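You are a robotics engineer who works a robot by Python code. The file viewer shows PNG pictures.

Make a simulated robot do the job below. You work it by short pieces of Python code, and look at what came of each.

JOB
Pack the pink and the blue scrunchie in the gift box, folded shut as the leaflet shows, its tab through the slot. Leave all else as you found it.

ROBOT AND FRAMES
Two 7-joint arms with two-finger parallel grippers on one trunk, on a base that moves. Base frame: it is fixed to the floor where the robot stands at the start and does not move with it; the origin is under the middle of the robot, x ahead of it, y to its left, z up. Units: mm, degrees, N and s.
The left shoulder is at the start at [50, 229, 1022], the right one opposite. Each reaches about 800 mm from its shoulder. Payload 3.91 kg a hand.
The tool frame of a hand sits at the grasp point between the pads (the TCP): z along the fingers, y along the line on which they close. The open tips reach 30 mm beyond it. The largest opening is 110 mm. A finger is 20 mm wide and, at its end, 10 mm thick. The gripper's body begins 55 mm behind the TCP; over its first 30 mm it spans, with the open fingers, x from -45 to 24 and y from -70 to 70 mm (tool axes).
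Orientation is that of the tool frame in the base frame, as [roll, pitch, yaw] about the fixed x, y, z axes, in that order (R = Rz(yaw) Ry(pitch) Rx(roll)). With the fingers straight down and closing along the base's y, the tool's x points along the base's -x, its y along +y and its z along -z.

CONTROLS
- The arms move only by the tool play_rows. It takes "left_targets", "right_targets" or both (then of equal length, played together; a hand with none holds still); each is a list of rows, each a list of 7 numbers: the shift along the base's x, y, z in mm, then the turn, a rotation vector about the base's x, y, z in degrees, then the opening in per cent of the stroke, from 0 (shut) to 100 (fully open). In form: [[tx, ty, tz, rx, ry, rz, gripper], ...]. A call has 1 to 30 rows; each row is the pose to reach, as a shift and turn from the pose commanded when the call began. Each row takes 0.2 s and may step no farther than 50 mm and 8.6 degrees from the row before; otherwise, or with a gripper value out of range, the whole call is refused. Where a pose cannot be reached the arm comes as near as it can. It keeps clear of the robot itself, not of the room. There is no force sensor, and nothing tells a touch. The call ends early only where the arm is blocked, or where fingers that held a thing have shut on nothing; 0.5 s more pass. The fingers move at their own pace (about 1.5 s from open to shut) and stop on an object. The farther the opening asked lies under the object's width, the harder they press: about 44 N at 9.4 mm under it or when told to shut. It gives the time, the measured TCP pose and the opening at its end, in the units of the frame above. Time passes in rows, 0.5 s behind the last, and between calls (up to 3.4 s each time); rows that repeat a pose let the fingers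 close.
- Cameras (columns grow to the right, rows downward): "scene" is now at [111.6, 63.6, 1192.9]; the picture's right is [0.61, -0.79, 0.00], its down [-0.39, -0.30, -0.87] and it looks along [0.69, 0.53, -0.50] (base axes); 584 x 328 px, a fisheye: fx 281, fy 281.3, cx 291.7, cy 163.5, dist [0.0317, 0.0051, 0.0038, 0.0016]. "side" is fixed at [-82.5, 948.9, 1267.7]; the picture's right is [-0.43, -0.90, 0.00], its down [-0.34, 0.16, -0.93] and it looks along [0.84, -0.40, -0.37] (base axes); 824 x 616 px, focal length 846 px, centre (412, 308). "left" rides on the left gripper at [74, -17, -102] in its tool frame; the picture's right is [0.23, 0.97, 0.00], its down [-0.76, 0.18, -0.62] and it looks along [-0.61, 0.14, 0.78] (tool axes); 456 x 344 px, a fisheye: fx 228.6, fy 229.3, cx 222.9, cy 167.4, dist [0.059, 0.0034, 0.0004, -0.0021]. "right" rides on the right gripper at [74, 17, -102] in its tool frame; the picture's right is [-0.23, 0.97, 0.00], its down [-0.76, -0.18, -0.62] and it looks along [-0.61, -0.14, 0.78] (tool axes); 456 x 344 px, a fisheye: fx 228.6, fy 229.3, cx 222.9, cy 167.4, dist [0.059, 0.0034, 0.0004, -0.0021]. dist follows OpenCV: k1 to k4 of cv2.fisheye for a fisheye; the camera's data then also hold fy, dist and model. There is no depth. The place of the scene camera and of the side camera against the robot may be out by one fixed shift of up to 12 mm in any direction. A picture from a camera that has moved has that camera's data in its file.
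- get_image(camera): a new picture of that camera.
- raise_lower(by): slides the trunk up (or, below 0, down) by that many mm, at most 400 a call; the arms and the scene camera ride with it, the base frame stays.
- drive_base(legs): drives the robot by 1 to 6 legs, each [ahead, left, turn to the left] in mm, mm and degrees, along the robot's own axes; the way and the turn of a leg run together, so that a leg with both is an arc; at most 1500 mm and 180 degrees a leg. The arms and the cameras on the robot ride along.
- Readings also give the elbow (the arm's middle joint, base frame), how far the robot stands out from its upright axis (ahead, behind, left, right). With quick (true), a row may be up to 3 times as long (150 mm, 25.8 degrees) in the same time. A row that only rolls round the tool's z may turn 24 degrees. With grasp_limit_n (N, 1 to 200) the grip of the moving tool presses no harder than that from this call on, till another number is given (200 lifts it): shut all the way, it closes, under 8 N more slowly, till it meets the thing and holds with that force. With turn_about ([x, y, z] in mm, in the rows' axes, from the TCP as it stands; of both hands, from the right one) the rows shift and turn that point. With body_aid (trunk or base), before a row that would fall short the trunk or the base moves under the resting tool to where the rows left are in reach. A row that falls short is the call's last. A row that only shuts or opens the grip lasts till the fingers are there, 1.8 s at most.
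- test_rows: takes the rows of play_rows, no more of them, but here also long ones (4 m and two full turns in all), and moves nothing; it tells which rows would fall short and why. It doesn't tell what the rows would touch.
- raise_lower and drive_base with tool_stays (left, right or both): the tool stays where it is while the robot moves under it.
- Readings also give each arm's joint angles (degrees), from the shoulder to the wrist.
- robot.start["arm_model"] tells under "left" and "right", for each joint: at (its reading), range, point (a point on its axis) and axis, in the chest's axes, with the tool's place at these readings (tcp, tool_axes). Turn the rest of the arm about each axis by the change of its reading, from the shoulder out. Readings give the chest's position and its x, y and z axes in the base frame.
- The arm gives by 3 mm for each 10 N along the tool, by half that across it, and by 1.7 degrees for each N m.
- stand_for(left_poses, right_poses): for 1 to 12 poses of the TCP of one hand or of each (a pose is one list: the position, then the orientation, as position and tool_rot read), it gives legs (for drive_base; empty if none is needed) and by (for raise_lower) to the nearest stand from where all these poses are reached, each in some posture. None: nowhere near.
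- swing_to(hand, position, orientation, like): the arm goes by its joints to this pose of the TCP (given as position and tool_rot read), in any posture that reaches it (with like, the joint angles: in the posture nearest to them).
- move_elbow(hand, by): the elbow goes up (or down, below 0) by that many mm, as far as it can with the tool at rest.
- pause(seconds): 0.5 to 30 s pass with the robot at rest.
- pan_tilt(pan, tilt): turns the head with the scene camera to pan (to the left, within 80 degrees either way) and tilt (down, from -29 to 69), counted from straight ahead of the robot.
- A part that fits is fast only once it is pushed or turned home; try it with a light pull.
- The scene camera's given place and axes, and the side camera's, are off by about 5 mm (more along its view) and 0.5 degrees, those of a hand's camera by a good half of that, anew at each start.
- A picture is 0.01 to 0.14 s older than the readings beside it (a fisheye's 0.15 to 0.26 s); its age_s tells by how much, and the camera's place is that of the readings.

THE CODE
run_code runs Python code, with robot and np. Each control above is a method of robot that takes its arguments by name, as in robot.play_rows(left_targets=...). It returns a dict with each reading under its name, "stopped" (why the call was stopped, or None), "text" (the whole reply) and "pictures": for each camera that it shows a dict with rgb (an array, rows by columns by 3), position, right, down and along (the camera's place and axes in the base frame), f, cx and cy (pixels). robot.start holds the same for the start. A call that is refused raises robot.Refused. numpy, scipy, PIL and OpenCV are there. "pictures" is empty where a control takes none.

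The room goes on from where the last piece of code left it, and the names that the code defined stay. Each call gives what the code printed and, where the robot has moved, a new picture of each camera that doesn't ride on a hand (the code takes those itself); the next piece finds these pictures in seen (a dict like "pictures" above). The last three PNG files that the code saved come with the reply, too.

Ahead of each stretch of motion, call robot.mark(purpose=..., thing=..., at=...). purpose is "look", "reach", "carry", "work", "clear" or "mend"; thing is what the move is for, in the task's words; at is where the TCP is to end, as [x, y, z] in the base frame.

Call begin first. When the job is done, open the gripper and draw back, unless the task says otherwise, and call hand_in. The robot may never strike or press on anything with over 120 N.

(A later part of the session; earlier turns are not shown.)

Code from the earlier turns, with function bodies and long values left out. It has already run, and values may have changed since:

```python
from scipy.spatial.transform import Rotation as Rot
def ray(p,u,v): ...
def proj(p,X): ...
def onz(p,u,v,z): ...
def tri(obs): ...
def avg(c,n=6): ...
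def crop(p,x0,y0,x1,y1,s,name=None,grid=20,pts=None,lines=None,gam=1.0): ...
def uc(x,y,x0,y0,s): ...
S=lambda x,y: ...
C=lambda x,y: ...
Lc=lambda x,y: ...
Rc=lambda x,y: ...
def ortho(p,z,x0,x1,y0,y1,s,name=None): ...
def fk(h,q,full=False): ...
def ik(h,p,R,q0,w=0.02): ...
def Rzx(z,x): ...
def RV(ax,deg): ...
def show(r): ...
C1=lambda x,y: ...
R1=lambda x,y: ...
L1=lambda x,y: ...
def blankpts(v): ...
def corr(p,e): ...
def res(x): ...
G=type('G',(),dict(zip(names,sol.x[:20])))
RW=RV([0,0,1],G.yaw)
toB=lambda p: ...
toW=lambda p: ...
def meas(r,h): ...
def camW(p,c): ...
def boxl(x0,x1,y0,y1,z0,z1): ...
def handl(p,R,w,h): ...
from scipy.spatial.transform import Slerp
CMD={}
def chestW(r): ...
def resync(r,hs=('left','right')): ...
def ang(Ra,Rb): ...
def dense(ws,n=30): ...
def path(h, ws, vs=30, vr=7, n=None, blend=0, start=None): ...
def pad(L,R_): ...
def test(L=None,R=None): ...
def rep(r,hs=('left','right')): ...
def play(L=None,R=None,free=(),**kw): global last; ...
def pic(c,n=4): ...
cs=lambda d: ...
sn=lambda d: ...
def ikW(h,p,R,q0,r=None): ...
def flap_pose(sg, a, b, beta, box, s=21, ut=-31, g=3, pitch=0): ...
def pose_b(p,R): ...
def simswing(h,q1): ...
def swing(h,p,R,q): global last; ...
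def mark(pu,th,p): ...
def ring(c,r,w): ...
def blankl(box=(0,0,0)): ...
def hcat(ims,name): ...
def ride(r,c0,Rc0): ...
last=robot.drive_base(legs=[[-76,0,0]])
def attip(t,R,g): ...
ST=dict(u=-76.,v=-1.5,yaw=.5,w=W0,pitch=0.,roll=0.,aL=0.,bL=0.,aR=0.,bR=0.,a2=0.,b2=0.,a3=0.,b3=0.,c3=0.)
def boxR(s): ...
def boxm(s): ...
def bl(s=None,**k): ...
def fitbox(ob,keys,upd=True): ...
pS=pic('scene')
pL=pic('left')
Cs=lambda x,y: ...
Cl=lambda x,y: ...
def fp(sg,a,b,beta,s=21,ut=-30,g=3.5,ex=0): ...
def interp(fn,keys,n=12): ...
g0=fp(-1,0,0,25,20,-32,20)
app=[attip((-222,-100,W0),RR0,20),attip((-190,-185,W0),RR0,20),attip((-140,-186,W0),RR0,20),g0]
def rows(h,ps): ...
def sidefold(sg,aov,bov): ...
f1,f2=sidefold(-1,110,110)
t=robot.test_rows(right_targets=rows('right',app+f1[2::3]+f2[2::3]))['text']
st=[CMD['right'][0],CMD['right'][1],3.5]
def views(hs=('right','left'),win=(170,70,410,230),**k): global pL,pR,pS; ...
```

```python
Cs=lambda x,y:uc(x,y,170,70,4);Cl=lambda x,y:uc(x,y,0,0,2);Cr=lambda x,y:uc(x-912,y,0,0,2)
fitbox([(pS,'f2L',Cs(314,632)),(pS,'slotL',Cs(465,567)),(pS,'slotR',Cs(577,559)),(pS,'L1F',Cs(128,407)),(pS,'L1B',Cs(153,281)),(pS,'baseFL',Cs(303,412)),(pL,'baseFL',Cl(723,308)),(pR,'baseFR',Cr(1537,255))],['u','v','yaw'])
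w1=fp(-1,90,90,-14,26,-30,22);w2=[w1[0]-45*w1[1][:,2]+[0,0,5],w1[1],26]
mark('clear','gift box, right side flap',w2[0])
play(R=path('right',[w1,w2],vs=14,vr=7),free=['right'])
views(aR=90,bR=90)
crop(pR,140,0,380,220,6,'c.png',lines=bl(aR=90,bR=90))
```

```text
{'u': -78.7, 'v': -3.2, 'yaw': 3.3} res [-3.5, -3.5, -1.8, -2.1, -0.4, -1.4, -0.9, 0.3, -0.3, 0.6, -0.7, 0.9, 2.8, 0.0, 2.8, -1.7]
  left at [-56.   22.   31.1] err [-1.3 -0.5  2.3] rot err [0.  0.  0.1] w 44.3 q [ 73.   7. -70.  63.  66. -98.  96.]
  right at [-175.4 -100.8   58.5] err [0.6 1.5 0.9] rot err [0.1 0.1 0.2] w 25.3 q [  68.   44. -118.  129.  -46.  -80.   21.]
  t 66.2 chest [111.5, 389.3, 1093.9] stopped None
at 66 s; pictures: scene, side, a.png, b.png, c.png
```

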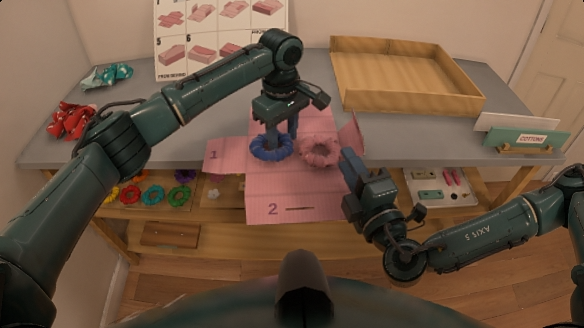

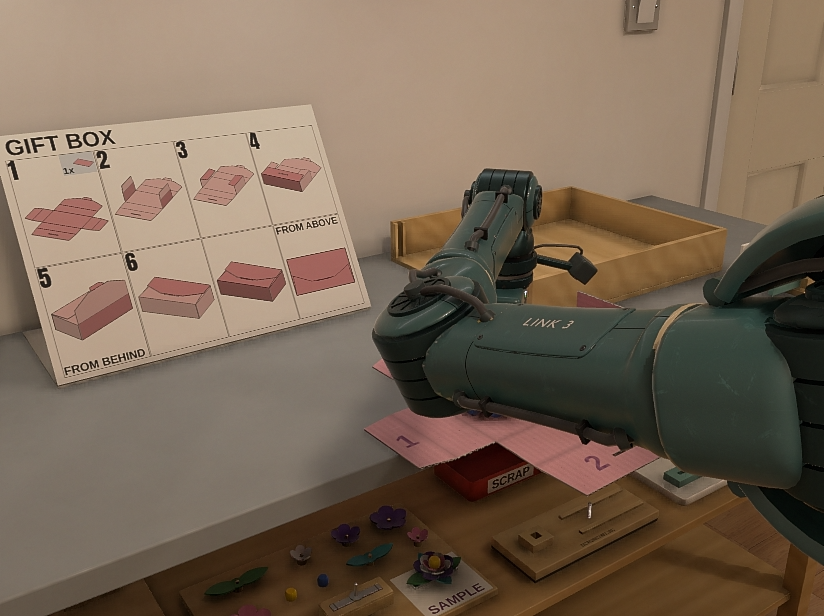

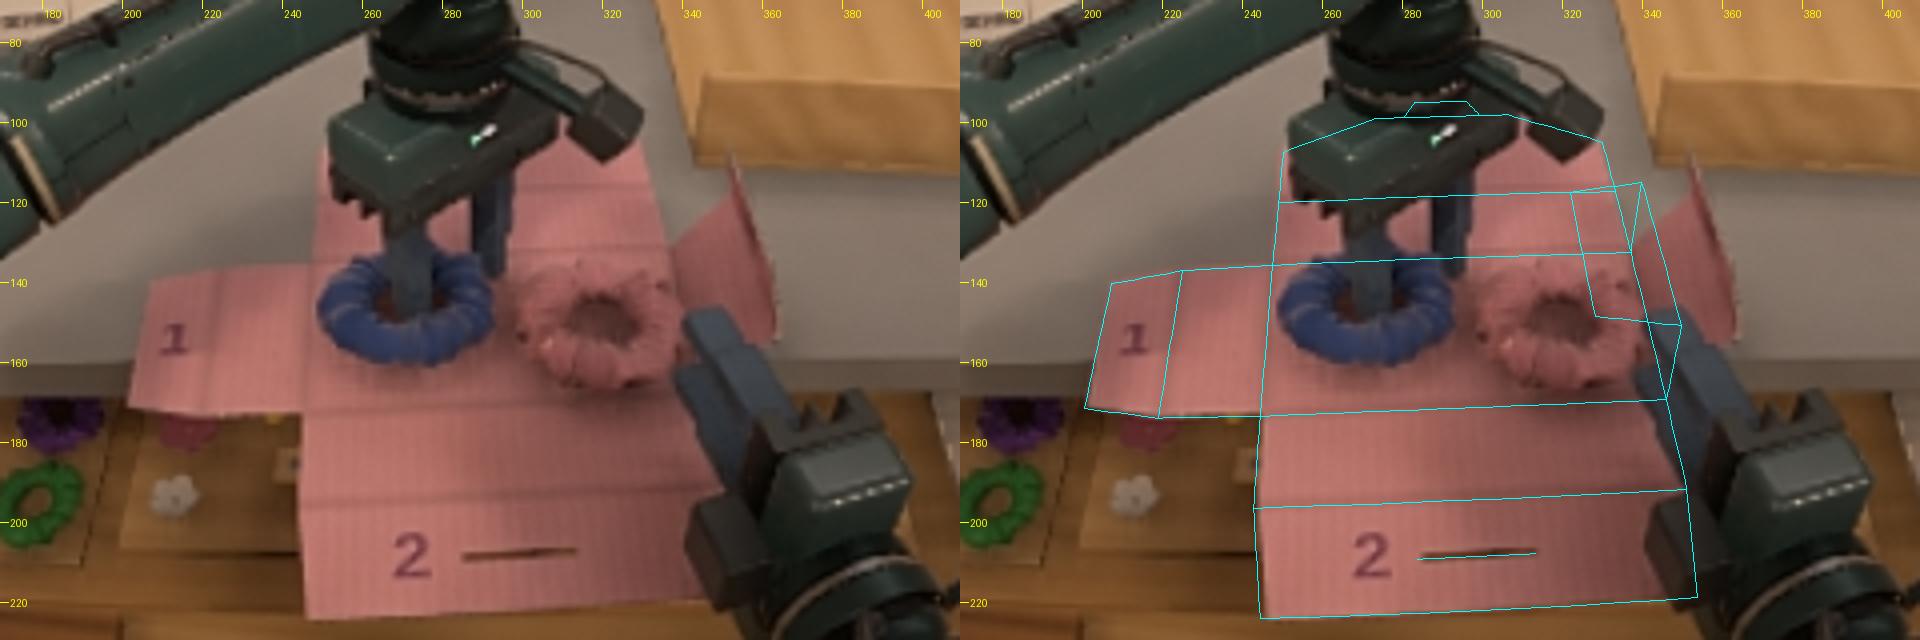

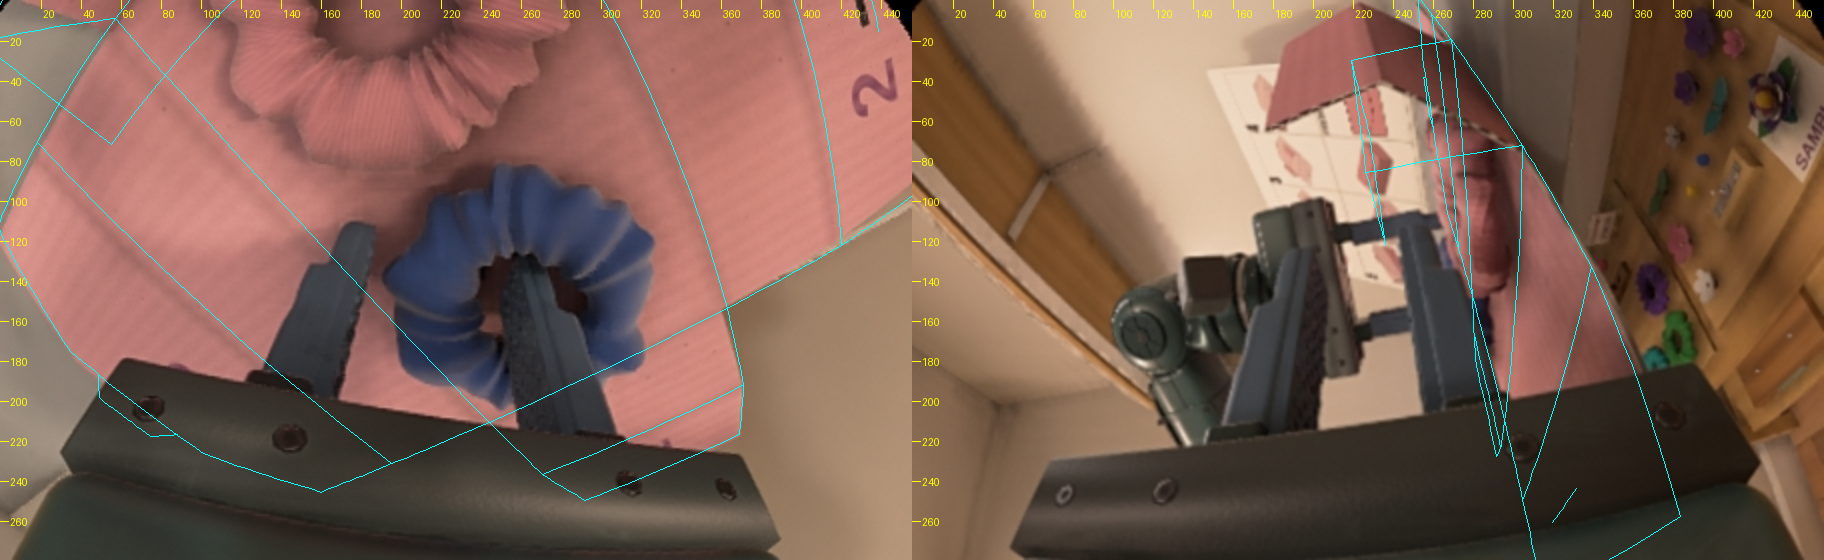

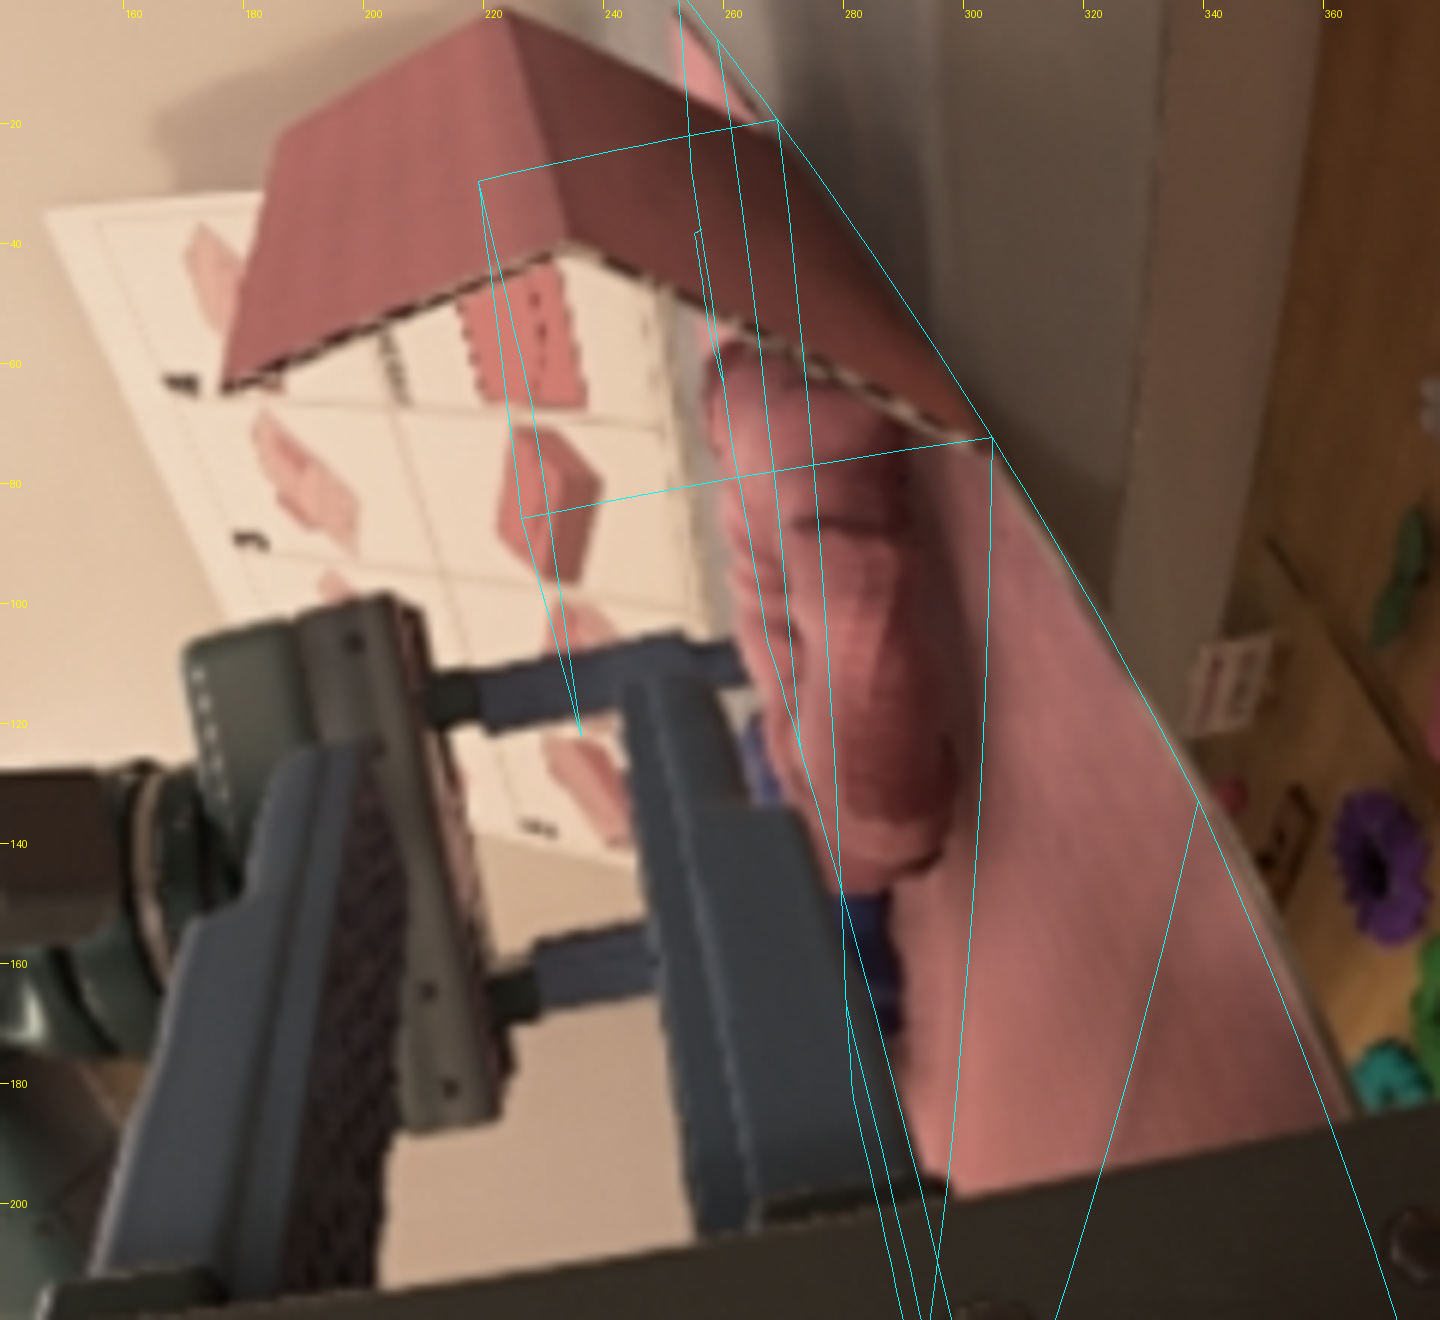

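```python
Cc=lambda x,y:uc(x,y,140,0,6)
ST.update(aR=60,bR=55)
fitbox([(pS,'f2L',Cs(307,620)),(pS,'slotL',Cs(463,556)),(pS,'slotR',Cs(577,550)),(pS,'L1F',Cs(128,407)),(pS,'L1B',Cs(153,281)),(pS,'baseFL',Cs(303,412)),(pS,'baseBR',Cs(670,246)),(pS,'R1B',Cs(730,150)),(pS,'RwF',Cs(777,342)),(pL,'baseFL',Cl(723,308)),(pR,'baseFR',Cc(990,452)),(pR,'RwF',Cc(570,245)),(pR,'R1F',Cc(222,390)),(pR,'R1B',Cc(280,137)),(pR,'RwB',Cc(505,8))],['u','v','yaw','aR','bR','a2'])
```

```text
{'u': -78.2, 'v': -2.2, 'yaw': 3.3, 'aR': 53.4, 'bR': 52.0, 'a2': -0.2} res [-2.2, -0.6, -1.8, 0.6, -0.9, 0.8, -1.2, 0.2, -0.6, 0.6, -1.1, 0.8, -0.2, 1.6, -0.9, -0.6, 0.3, -1.0, 1.6, 1.2, 0.2, -1.6, -1.7, -0.7, -0.5, 0.6, -0.0, -0.7, -1.2, -1.7]
at 66 s; pictures: none, as the robot has not moved
```

```python
from scipy.spatial import cKDTree
def gridbox(x0,x1,y0,y1,z0,z1,st=5):
    ax=[np.linspace(a,b,max(2,int(np.ceil((b-a)/st))+1)) for a,b in[(x0,x1),(y0,y1),(z0,z1)]]
    Q=np.stack(np.meshgrid(*ax,indexing='ij'),-1).reshape(-1,3)
    return Q[(np.isclose(Q,[x0,y0,z0])|np.isclose(Q,[x1,y1,z1])).any(1)]
def handparts(h,g):
    sg=1 if h=='right' else -1
    A=np.array([[-.23*sg,.97,0],[-.76,-.18*sg,-.62],[-.61,-.14*sg,.78]])
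    cyl=lambda r,z0,z1:np.array([(r*cs(t),r*sn(t),z) for t in range(0,360,12) for z in np.arange(z0,z1,6)])
    f=np.vstack([gridbox(-10,10,g/2,g/2+10,5,30,3.4),gridbox(-10,10,g/2,g/2+15,-55,5,4)])
    return dict(fing=np.vstack([f,f*[1,-1,1]]),body=np.vstack([gridbox(-24,24,-61,61,-102,-55),gridbox(-45,-24,-22,22,-100,-66)]),
      wrist=np.vstack([cyl(36,-160,-102),cyl(50,-230,-155)]),cam=gridbox(-16,16,-16,16,-30,2)@A+[74,17*sg,-102])
def handpts(h,w): return {k:v@w[1].T+w[0] for k,v in handparts(h,w[2]).items()}
PAN={'base':'baseFL baseFR baseBR baseBL','w2':'baseFL baseFR c2R c2L','l2':'c2L c2R f2R f2L','w3':'baseBL baseBR c3R c3L','l3':'c3L c3R f3R f3L','l3b':'f3L f3R g3R g3L','tab':'tabL tabR tipR tipL','wL':'baseFL baseBL LwB LwF','fL':'LwF LwB L1B L1F','wR':'baseFR baseBR RwB RwF','fR':'RwF RwB R1B R1F'}
def panpts(s):
    B=boxm(s);o={}
    for k,l in PAN.items():
        a,b,c,d=[B[n] for n in l.split()];t=np.linspace(0,1,int(np.linalg.norm(a-b)/3)+2)[:,None,None];r=np.linspace(0,1,int(np.linalg.norm(a-d)/3)+2)[None,:,None]
        o[k]=((a*(1-t)+b*t)*(1-r)+(d*(1-t)+c*t)*r).reshape(-1,3)
    return o
def dbox(Q,lo,hi):
    d=np.maximum(np.array(lo)-Q,Q-np.array(hi));return np.where((d<0).all(1),d.max(1),np.linalg.norm(np.maximum(d,0),axis=1)).min()
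def clear(h,w,other=None,**k):
    H=handpts(h,w);Pn=panpts({**ST,**k});lab=np.concatenate([[n]*len(v) for n,v in Pn.items()]);T=cKDTree(np.vstack(list(Pn.values())));s=''
    for n,Q in H.items():
        d,i=T.query(Q);j=d.argmin();s+=f'{n}-{lab[i[j]]} {d[j]:.0f}; '
    Q=np.vstack(list(H.values()))
    s+=f"table {dbox(Q,(-99,-900,-30),(430,900,0)):.0f}; tray {dbox(Q,(65,-500,0),(400,-126,63)):.0f}; leaflet {dbox(Q,(243,10,0),(430,430,290)):.0f}"
    o='left' if h=='right' else 'right';s+=f"; hands {cKDTree(np.vstack(list(handpts(o,other or CMD[o]).values()))).query(Q)[0].min():.0f}"
    return s
def touch(pt,nout,R,g=0,soft=1.0):
    # pose whose fingertip corner/edge nearest to a surface lies at pt
    Cn=np.array([(x,y*(g/2+9.5),30) for x in(-9.5,9.5) for y in(-1,1)])@R.T;d=Cn@nout
    wt=np.exp(-(d-d.min())/soft);c=wt@Cn/wt.sum();c=c-nout*(c@nout-d.min())
    return [np.array(pt)-c,R,g]
def sidept(sg,a,b,s,u):
    # outer face of the flap (s>0) or wall (s<0), s from their common crease
    ph=a+b if s>0 else a
    p=np.array([u,sg*(G.b+G.hs*cs(a)+s*cs(ph)),G.hs*sn(a)+s*sn(ph)]);n=np.array([0,sg*sn(ph),-cs(ph)]);Rb=boxR(ST)
    return Rb@(p+.75*n)+[ST['u'],ST['v'],ST['w']],Rb@n
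def pushR(sg,lean=40,pitch=45): return boxR(ST)@RV([1,0,0],-sg*lean)@RV([0,1,0],pitch)@Rzx([1,0,0],[0,sg,0])
RP=pushR(-1);print(RP.round(2).tolist())
KF=[(53,52),(75,68),(85,90),(75,110),(52,132),(30,152)]
for a,b in KF:
    w_=touch(*sidept(-1,a,b,30,-15),RP);print(a,b,w_[0],clear('right',w_,aR=a,bR=b))
for a in[60,90,120,146]:
    w_=touch(*sidept(-1,a,90,-10,-15),RP);print(a,w_[0],clear('right',w_,aR=a,bR=min(90,200-a)),*ikW('right',w_[0],RP,last['right_joint angles']))
```

```text
[[0.04, -0.73, 0.68], [-0.76, 0.41, 0.49], [-0.64, -0.54, -0.54]]
53 52 [ -99.1 -154.4   86.6] fing-fR 2; body-fR 59; wrist-fR 110; cam-fR 126; table 59; tray 136; leaflet 347; hands 83
75 68 [-101.6 -109.7   93.9] fing-fR 1; body-fR 58; wrist-fR 109; cam-fR 104; table 66; tray 140; leaflet 333; hands 44
85 90 [-102.7  -90.5   83.2] fing-fR 1; body-fR 47; wrist-fR 97; cam-fR 94; table 55; tray 145; leaflet 329; hands 36
75 110 [-102.2  -99.2   76.4] fing-fR 2; body-wR 43; wrist-wR 94; cam-wR 94; table 48; tray 142; leaflet 331; hands 44
52 132 [-101.2 -117.6   67.8] fing-fR 2; body-wR 44; wrist-wR 94; cam-wR 94; table 40; tray 139; leaflet 335; hands 59
30 152 [-100.5 -130.5   53.9] fing-fR 2; body-fR 44; wrist-fR 94; cam-fR 94; table 26; tray 137; leaflet 339; hands 71
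60 [-100.5 -151.3   50.9] fing-wR 0; body-wR 50; wrist-wR 102; cam-wR 126; table 23; tray 137; leaflet 347; hands 90 [  94.2   56.9 -119.1  119.    16.3  -26.3   36.1] 0.029778410128477605 [-367.4 -482.5  276.2]
90 [-100.4 -131.    57.9] fing-wR 2; body-fR 52; wrist-fR 103; cam-l2 119; table 30; tray 137; leaflet 339; hands 71 [  92.3   54.5 -115.3  119.5   18.9  -30.    34.6] 0.0286583694896762 [-356.2 -473.9  271.6]
120 [-101.6 -110.1   52.7] fing-wR 1; body-w2 39; wrist-l2 96; cam-w2 97; table 25; tray 140; leaflet 333; hands 55 [  88.6   51.3 -111.9  119.1   17.9  -33.5   35.2] 0.025713058219952876 [-343.3 -462.4  259.8]
146 [-103.1  -83.5   51. ] fing-wR 1; body-l2 32; wrist-l2 84; cam-l2 72; table 23; tray 147; leaflet 328; hands 35 [  85.2   47.2 -108.2  118.6   18.   -37.8   35.1] 0.02337997741247395 [-328.1 -446.4  247.4]
at 66 s; pictures: none, as the robot has not moved
```

```python
def flappress(sg,RP,K,u=-15,s=30): return interp(lambda a,b:touch(*sidept(sg,a,b,s,u),RP),K,6)
fpz=flappress(-1,RP,KF)
Rm=Slerp([0,1],Rot.from_matrix([CMD['right'][1],RP]))(0.6).as_matrix()
c0_=touch(*sidept(-1,53,52,30,-15),RP)
app=[attip((-146,-156,68),Rm,5),[c0_[0]+[-8,-14,0],RP,0],c0_]
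Rp=path('right',app,vs=18,blend=10)
for w_ in Rp[::2]: print(clear('right',w_))
Rp+=path('right',fpz,vs=12,start=Rp[-1])
test(R=Rp)
mark('work','gift box, right side flap',Rp[-1][0])
play(R=Rp)
views(aR=30,bR=152)
```

```text
fing-wR 27; body-l2 1; wrist-l2 53; cam-l2 95; table 58; tray 209; leaflet 404; hands 69
fing-fR 21; body-l2 26; wrist-l2 82; cam-l2 122; table 64; tray 204; leaflet 407; hands 84
fing-fR 28; body-l2 60; wrist-l2 116; cam-l2 151; table 71; tray 203; leaflet 414; hands 100
fing-fR 18; body-l2 83; wrist-l2 137; cam-l2 163; table 64; tray 183; leaflet 398; hands 99
fing-fR 13; body-fR 77; wrist-fR 128; cam-fR 146; table 58; tray 152; leaflet 368; hands 96
fing-fR 2; body-fR 59; wrist-fR 110; cam-fR 126; table 59; tray 136; leaflet 347; hands 83
every row is in reach
  left at [-56.1  21.9  31.1] err [-1.4 -0.5  2.3] rot err [0.  0.  0.1] w 44.3 q [ 73.   7. -70.  63.  66. -98.  97.]
  right at [-102.7 -131.2   54.9] err [-2.2 -0.7  1. ] rot err [ 0.1 -0.1  0.1] w 0.0 q [  90.   55. -113.  120.   20.  -30.   32.]
  t 71.2 chest [112.5, 390.6, 1092.9] stopped None
at 71 s; pictures: scene, side, a.png, b.png
```

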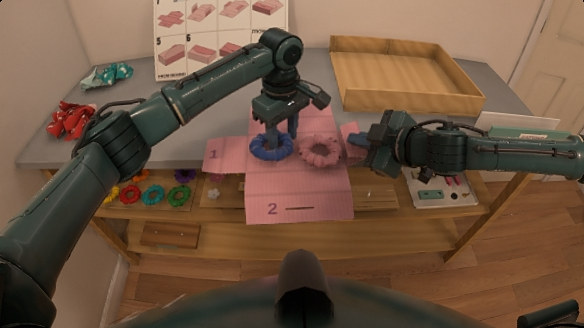

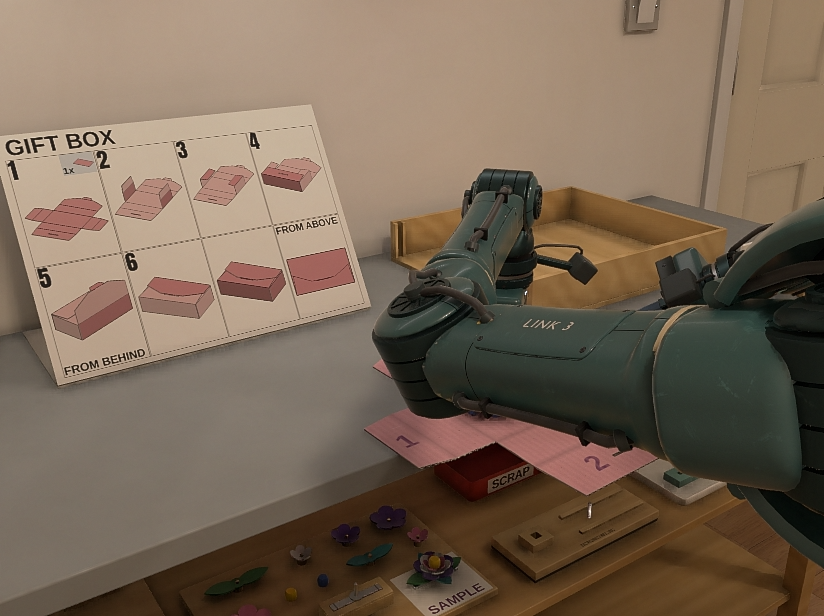

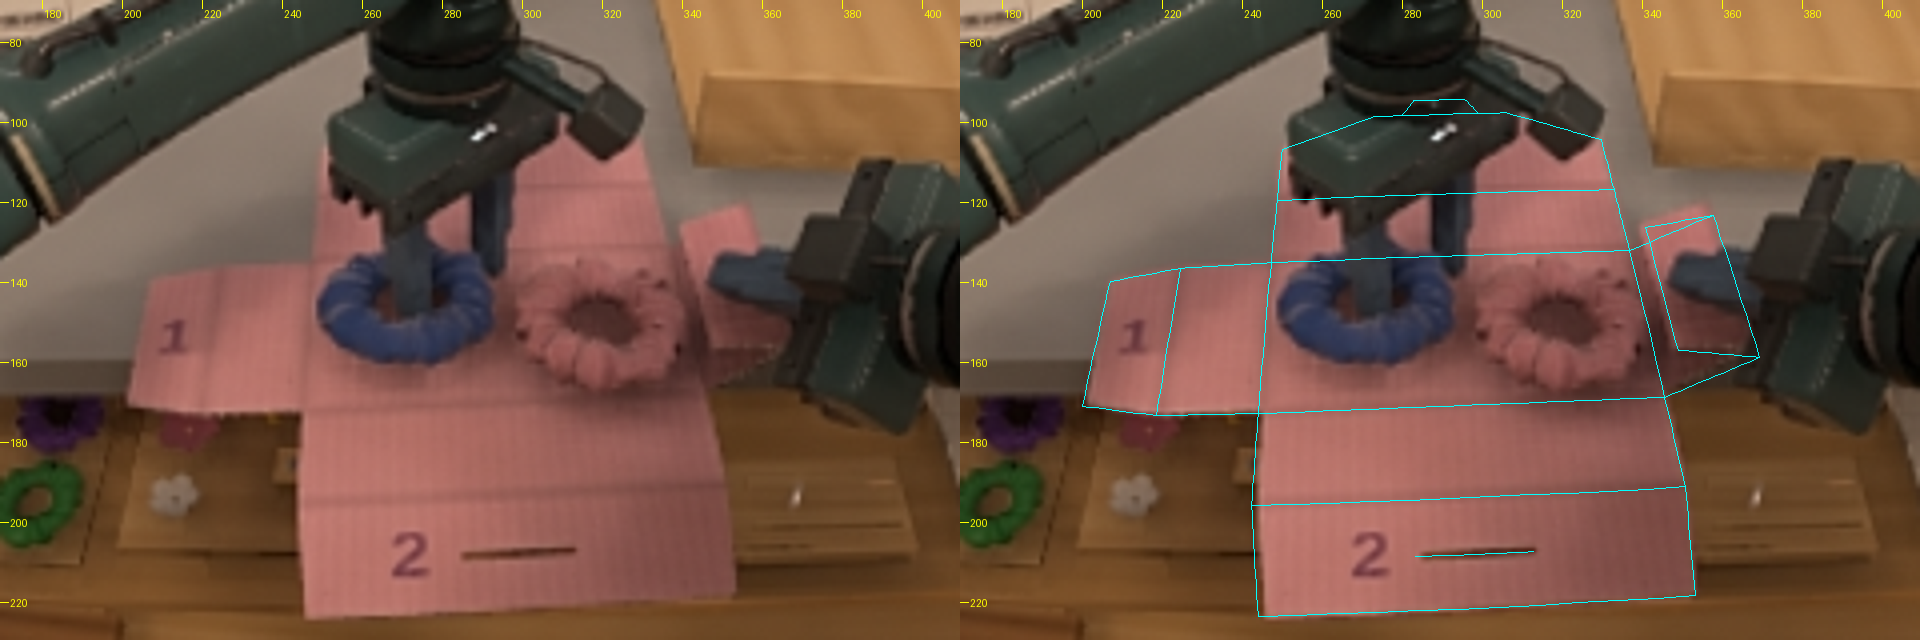

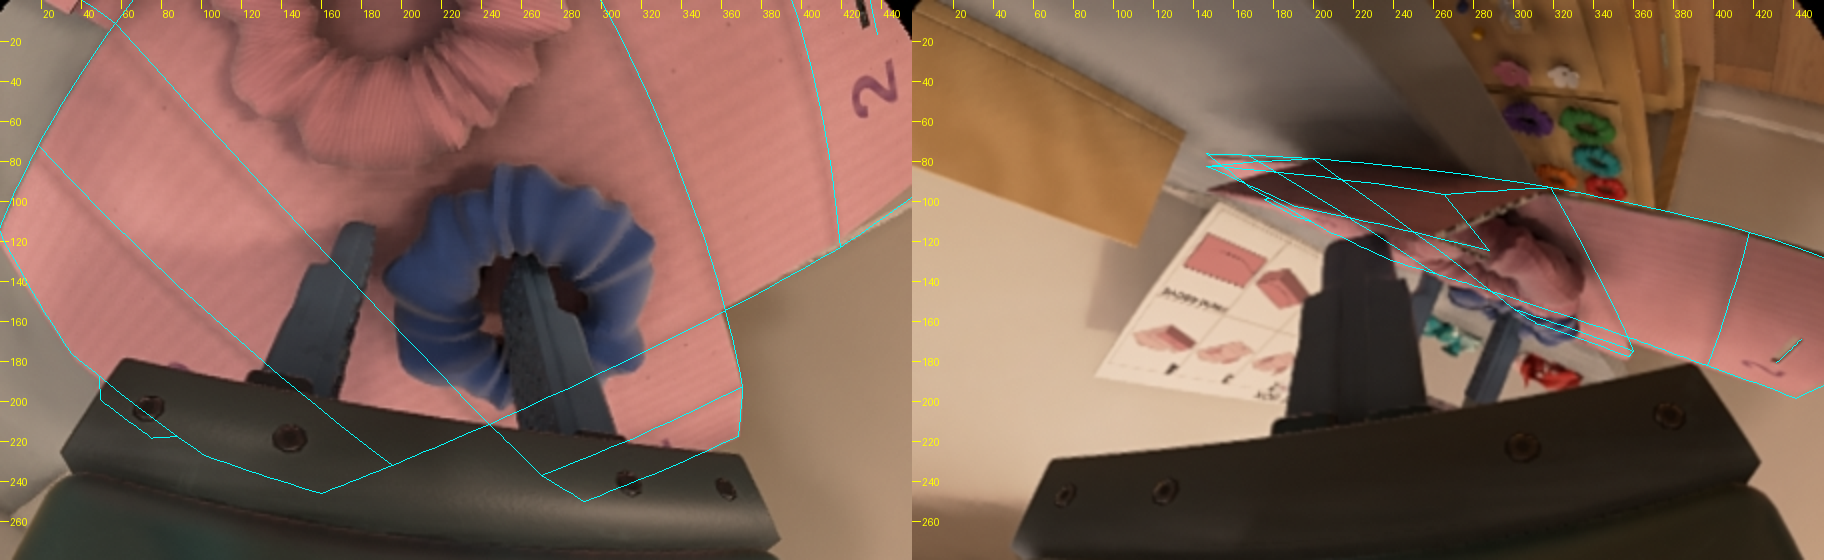

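```python
ST.update(aR=40,bR=148)
fitbox([(pS,'R1B',Cs(681,222)),(pS,'RwB',Cs(747,205)),(pS,'R1F',Cs(715,346)),(pR,'RwB',Cr(1208,189)),(pR,'RwF',Cr(1418,243))],['aR','bR'])
def wallpush(sg,RP,a0,a1,u=-15,s=-10): return [touch(*sidept(sg,a,0,s,u),RP) for a in np.linspace(a0,a1,20)]
wp=wallpush(-1,RP,53,146)
w0=[wp[0][0]+[0,-8,4],RP,0];print(w0[0])
mark('reach','gift box, right side wall',w0[0])
play(R=path('right',[[CMD['right'][0]+[0,-18,22],RP,0],[w0[0]+[0,-3,18],RP,0],w0],vs=14,blend=8),free=['right'])
views(aR=53,bR=90)
crop(pR,140,20,380,240,5,'c.png',lines=bl(aR=53,bR=90))
```

```text
{'aR': 40.8, 'bR': 147.2} res [-1.0, 0.2, -0.4, -0.1, -1.6, -0.2, 0.9, 1.1, 12.5, -1.5]
[-103.6 -161.6   49.4]
  left at [-55.9  22.2  31.1] err [-1.3 -0.3  2.3] rot err [ 0.1 -0.1  0.1] w 44.3 q [ 73.   7. -70.  63.  66. -98.  96.]
  right at [-103.5 -162.7   49.2] err [ 0.1 -1.2 -0.3] rot err [ 0.  -0.1 -0.1] w 0.0 q [  90.   60. -114.  120.   20.  -26.   29.]
  t 72.7 chest [112.5, 390.5, 1092.9] stopped None
at 73 s; pictures: scene, side, a.png, b.png, c.png
```

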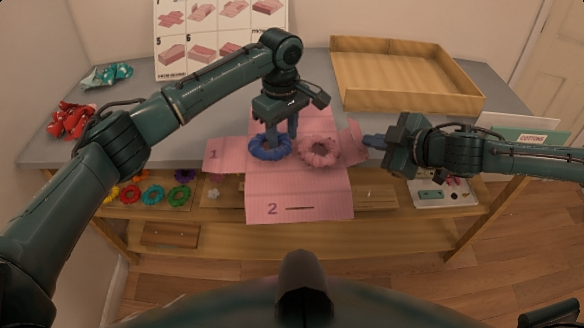

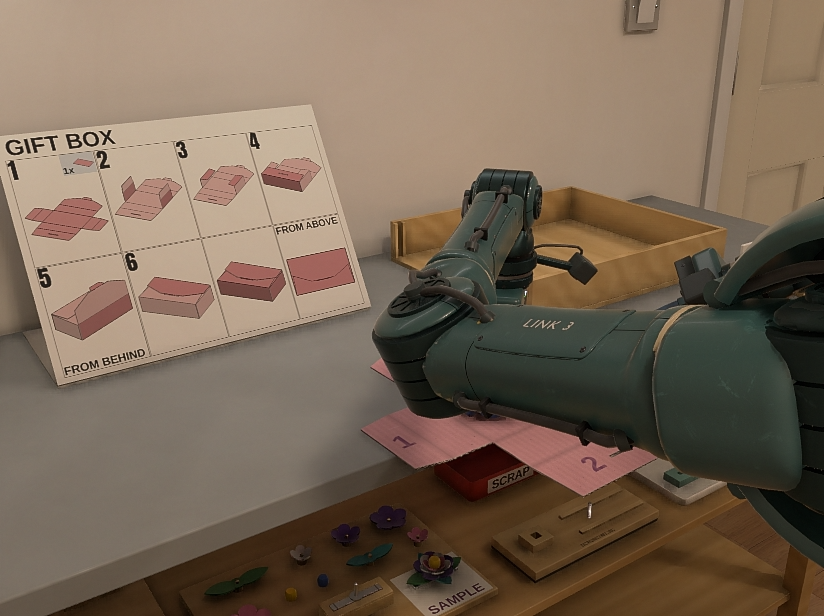

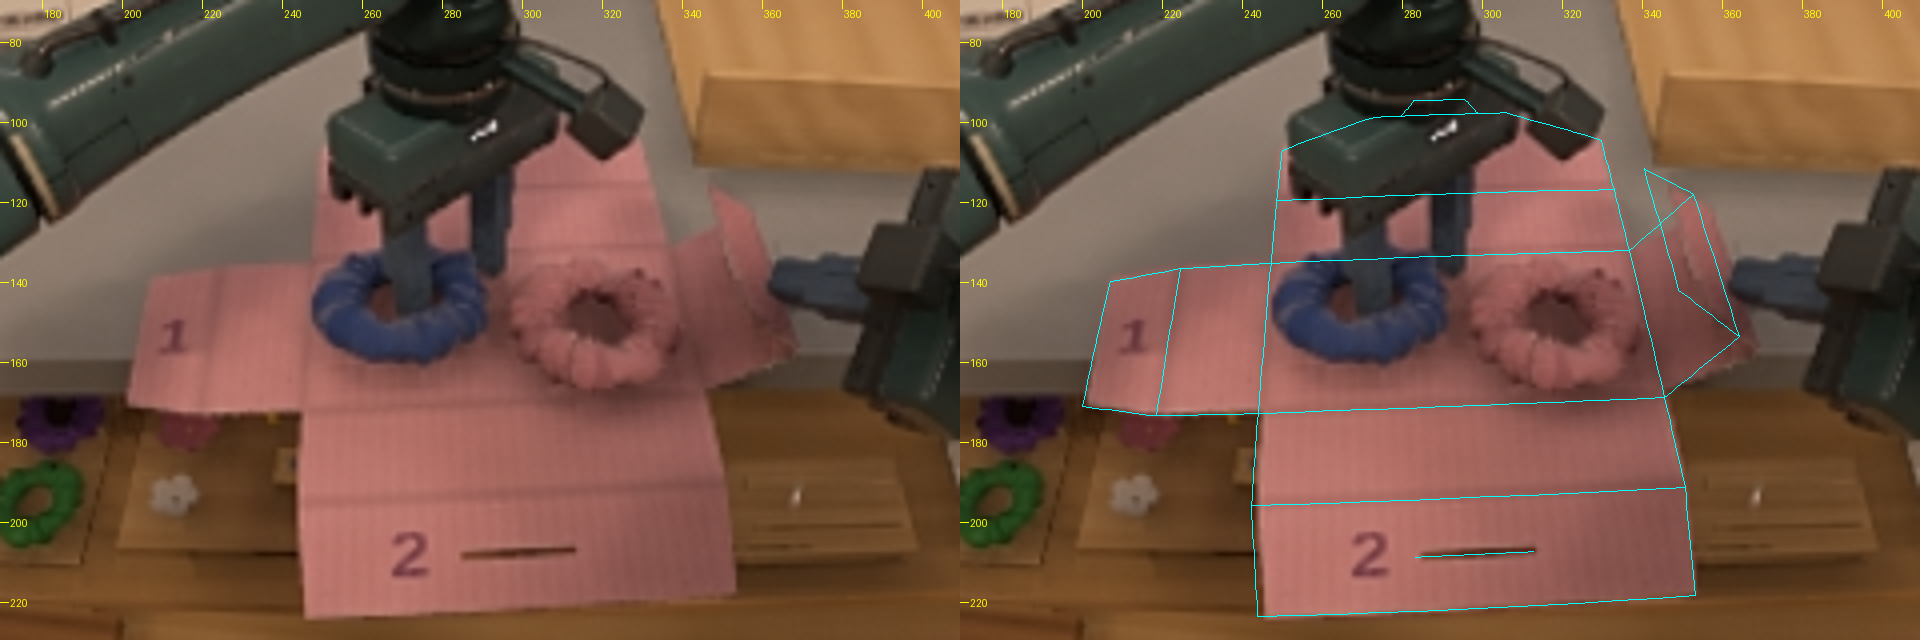

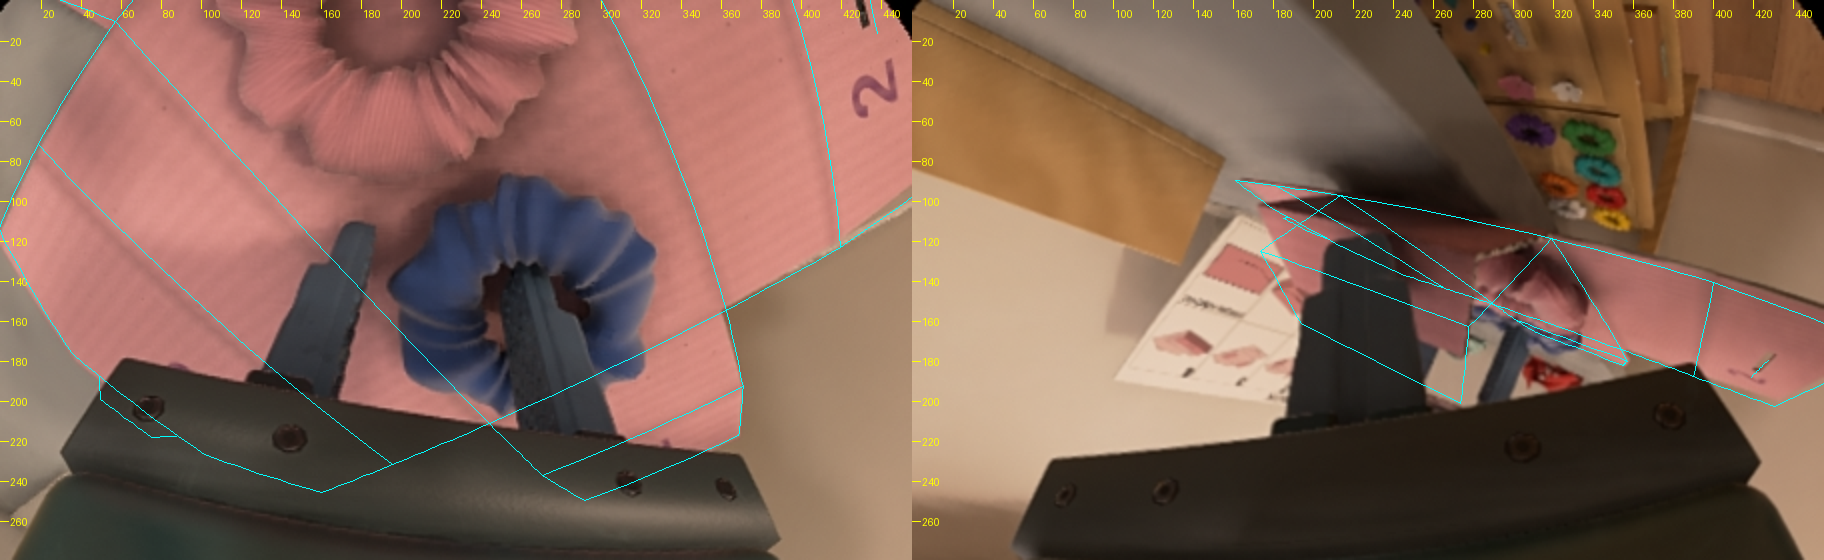

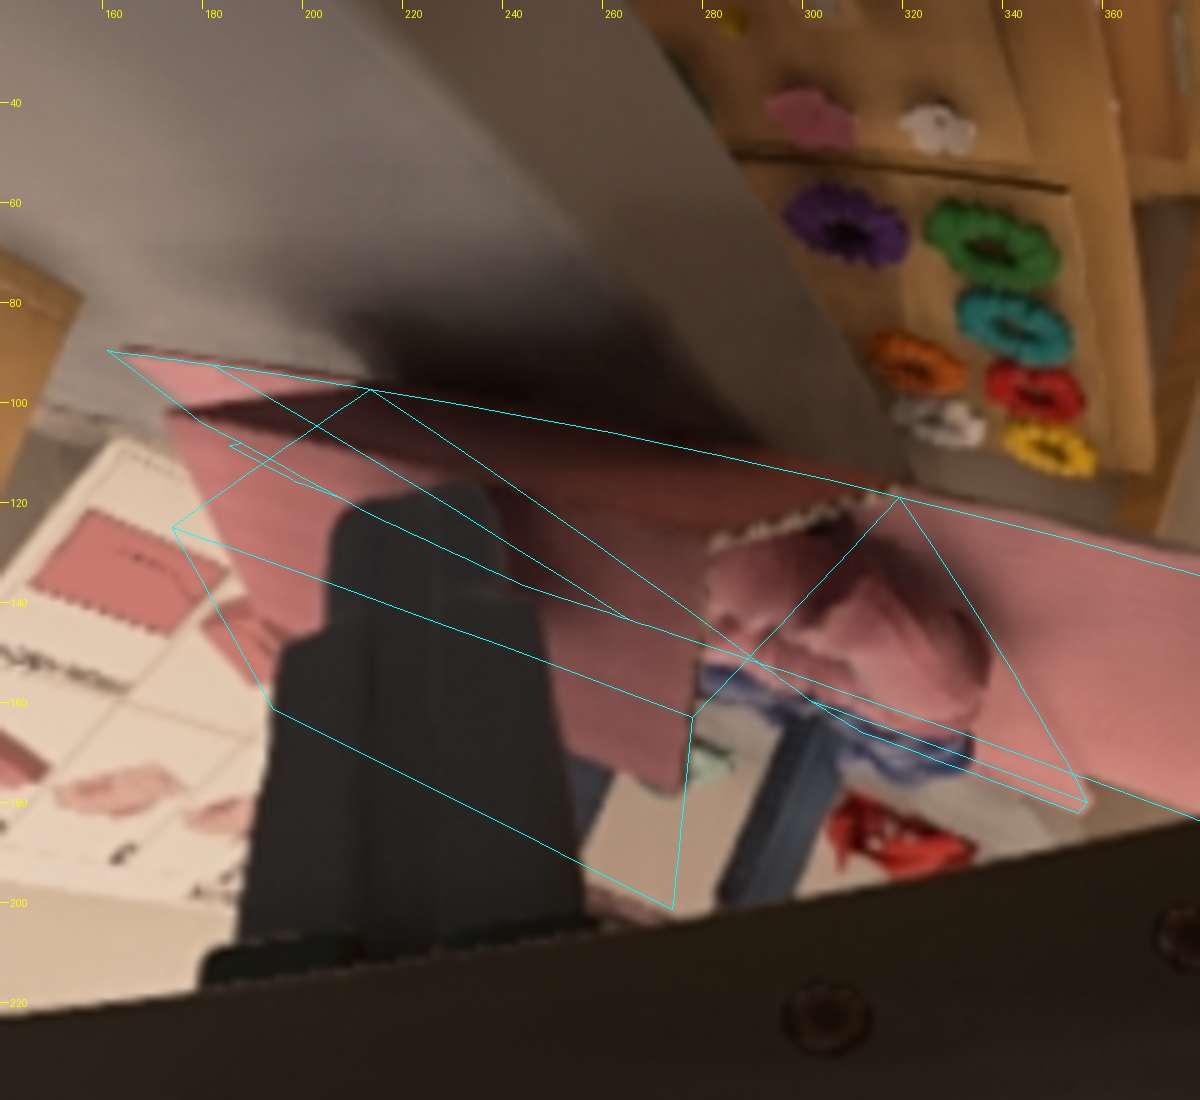

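```python
Cc=lambda x,y:uc(x,y,140,20,5)
ST.update(aR=38,bR=98)
fitbox([(pS,'R1B',Cs(710,188)),(pS,'RwB',Cs(749,206)),(pS,'RwF',Cs(798,347)),(pR,'RwB',Cc(165,411)),(pR,'RwF',Cc(710,545)),(pR,'R1F',Cc(678,794))],['aR','bR'])
print(clear('right',CMD['right']))
```

```text
{'aR': 29.6, 'bR': 112.7} res [-0.8, 0.8, 1.1, 2.5, 0.5, 2.8, -3.6, 0.8, -3.4, 0.4, -1.1, -0.5]
fing-fR 1; body-wR 59; wrist-wR 110; cam-wR 121; table 21; tray 140; leaflet 354; hands 101
at 73 s; pictures: none, as the robot has not moved
```

```python
p_=CMD['right'][0]
mark('reach','gift box, right side wall',p_+[0,-25,-13])
play(R=path('right',[[p_+[0,-23,0],RP,0],[p_+[0,-25,-13],RP,0]],vs=12,blend=4),free=['right'])
views(aR=40,bR=90)
crop(pR,140,20,380,240,5,'c.png',lines=bl(aR=40,bR=90))
```

```text
left at [-56.   22.1  31.1] err [-1.3 -0.4  2.3] rot err [0.  0.  0.1] w 44.3 q [ 73.   7. -70.  63.  66. -98.  97.]
  right at [-104.6 -185.    36.2] err [-1.   1.7 -0.2] rot err [0.2 0.  0.1] w 0.0 q [  89.   64. -115.  118.   19.  -21.   27.]
  t 74.0 chest [112.6, 390.6, 1092.9] stopped None
at 74 s; pictures: scene, side, a.png, b.png, c.png
```

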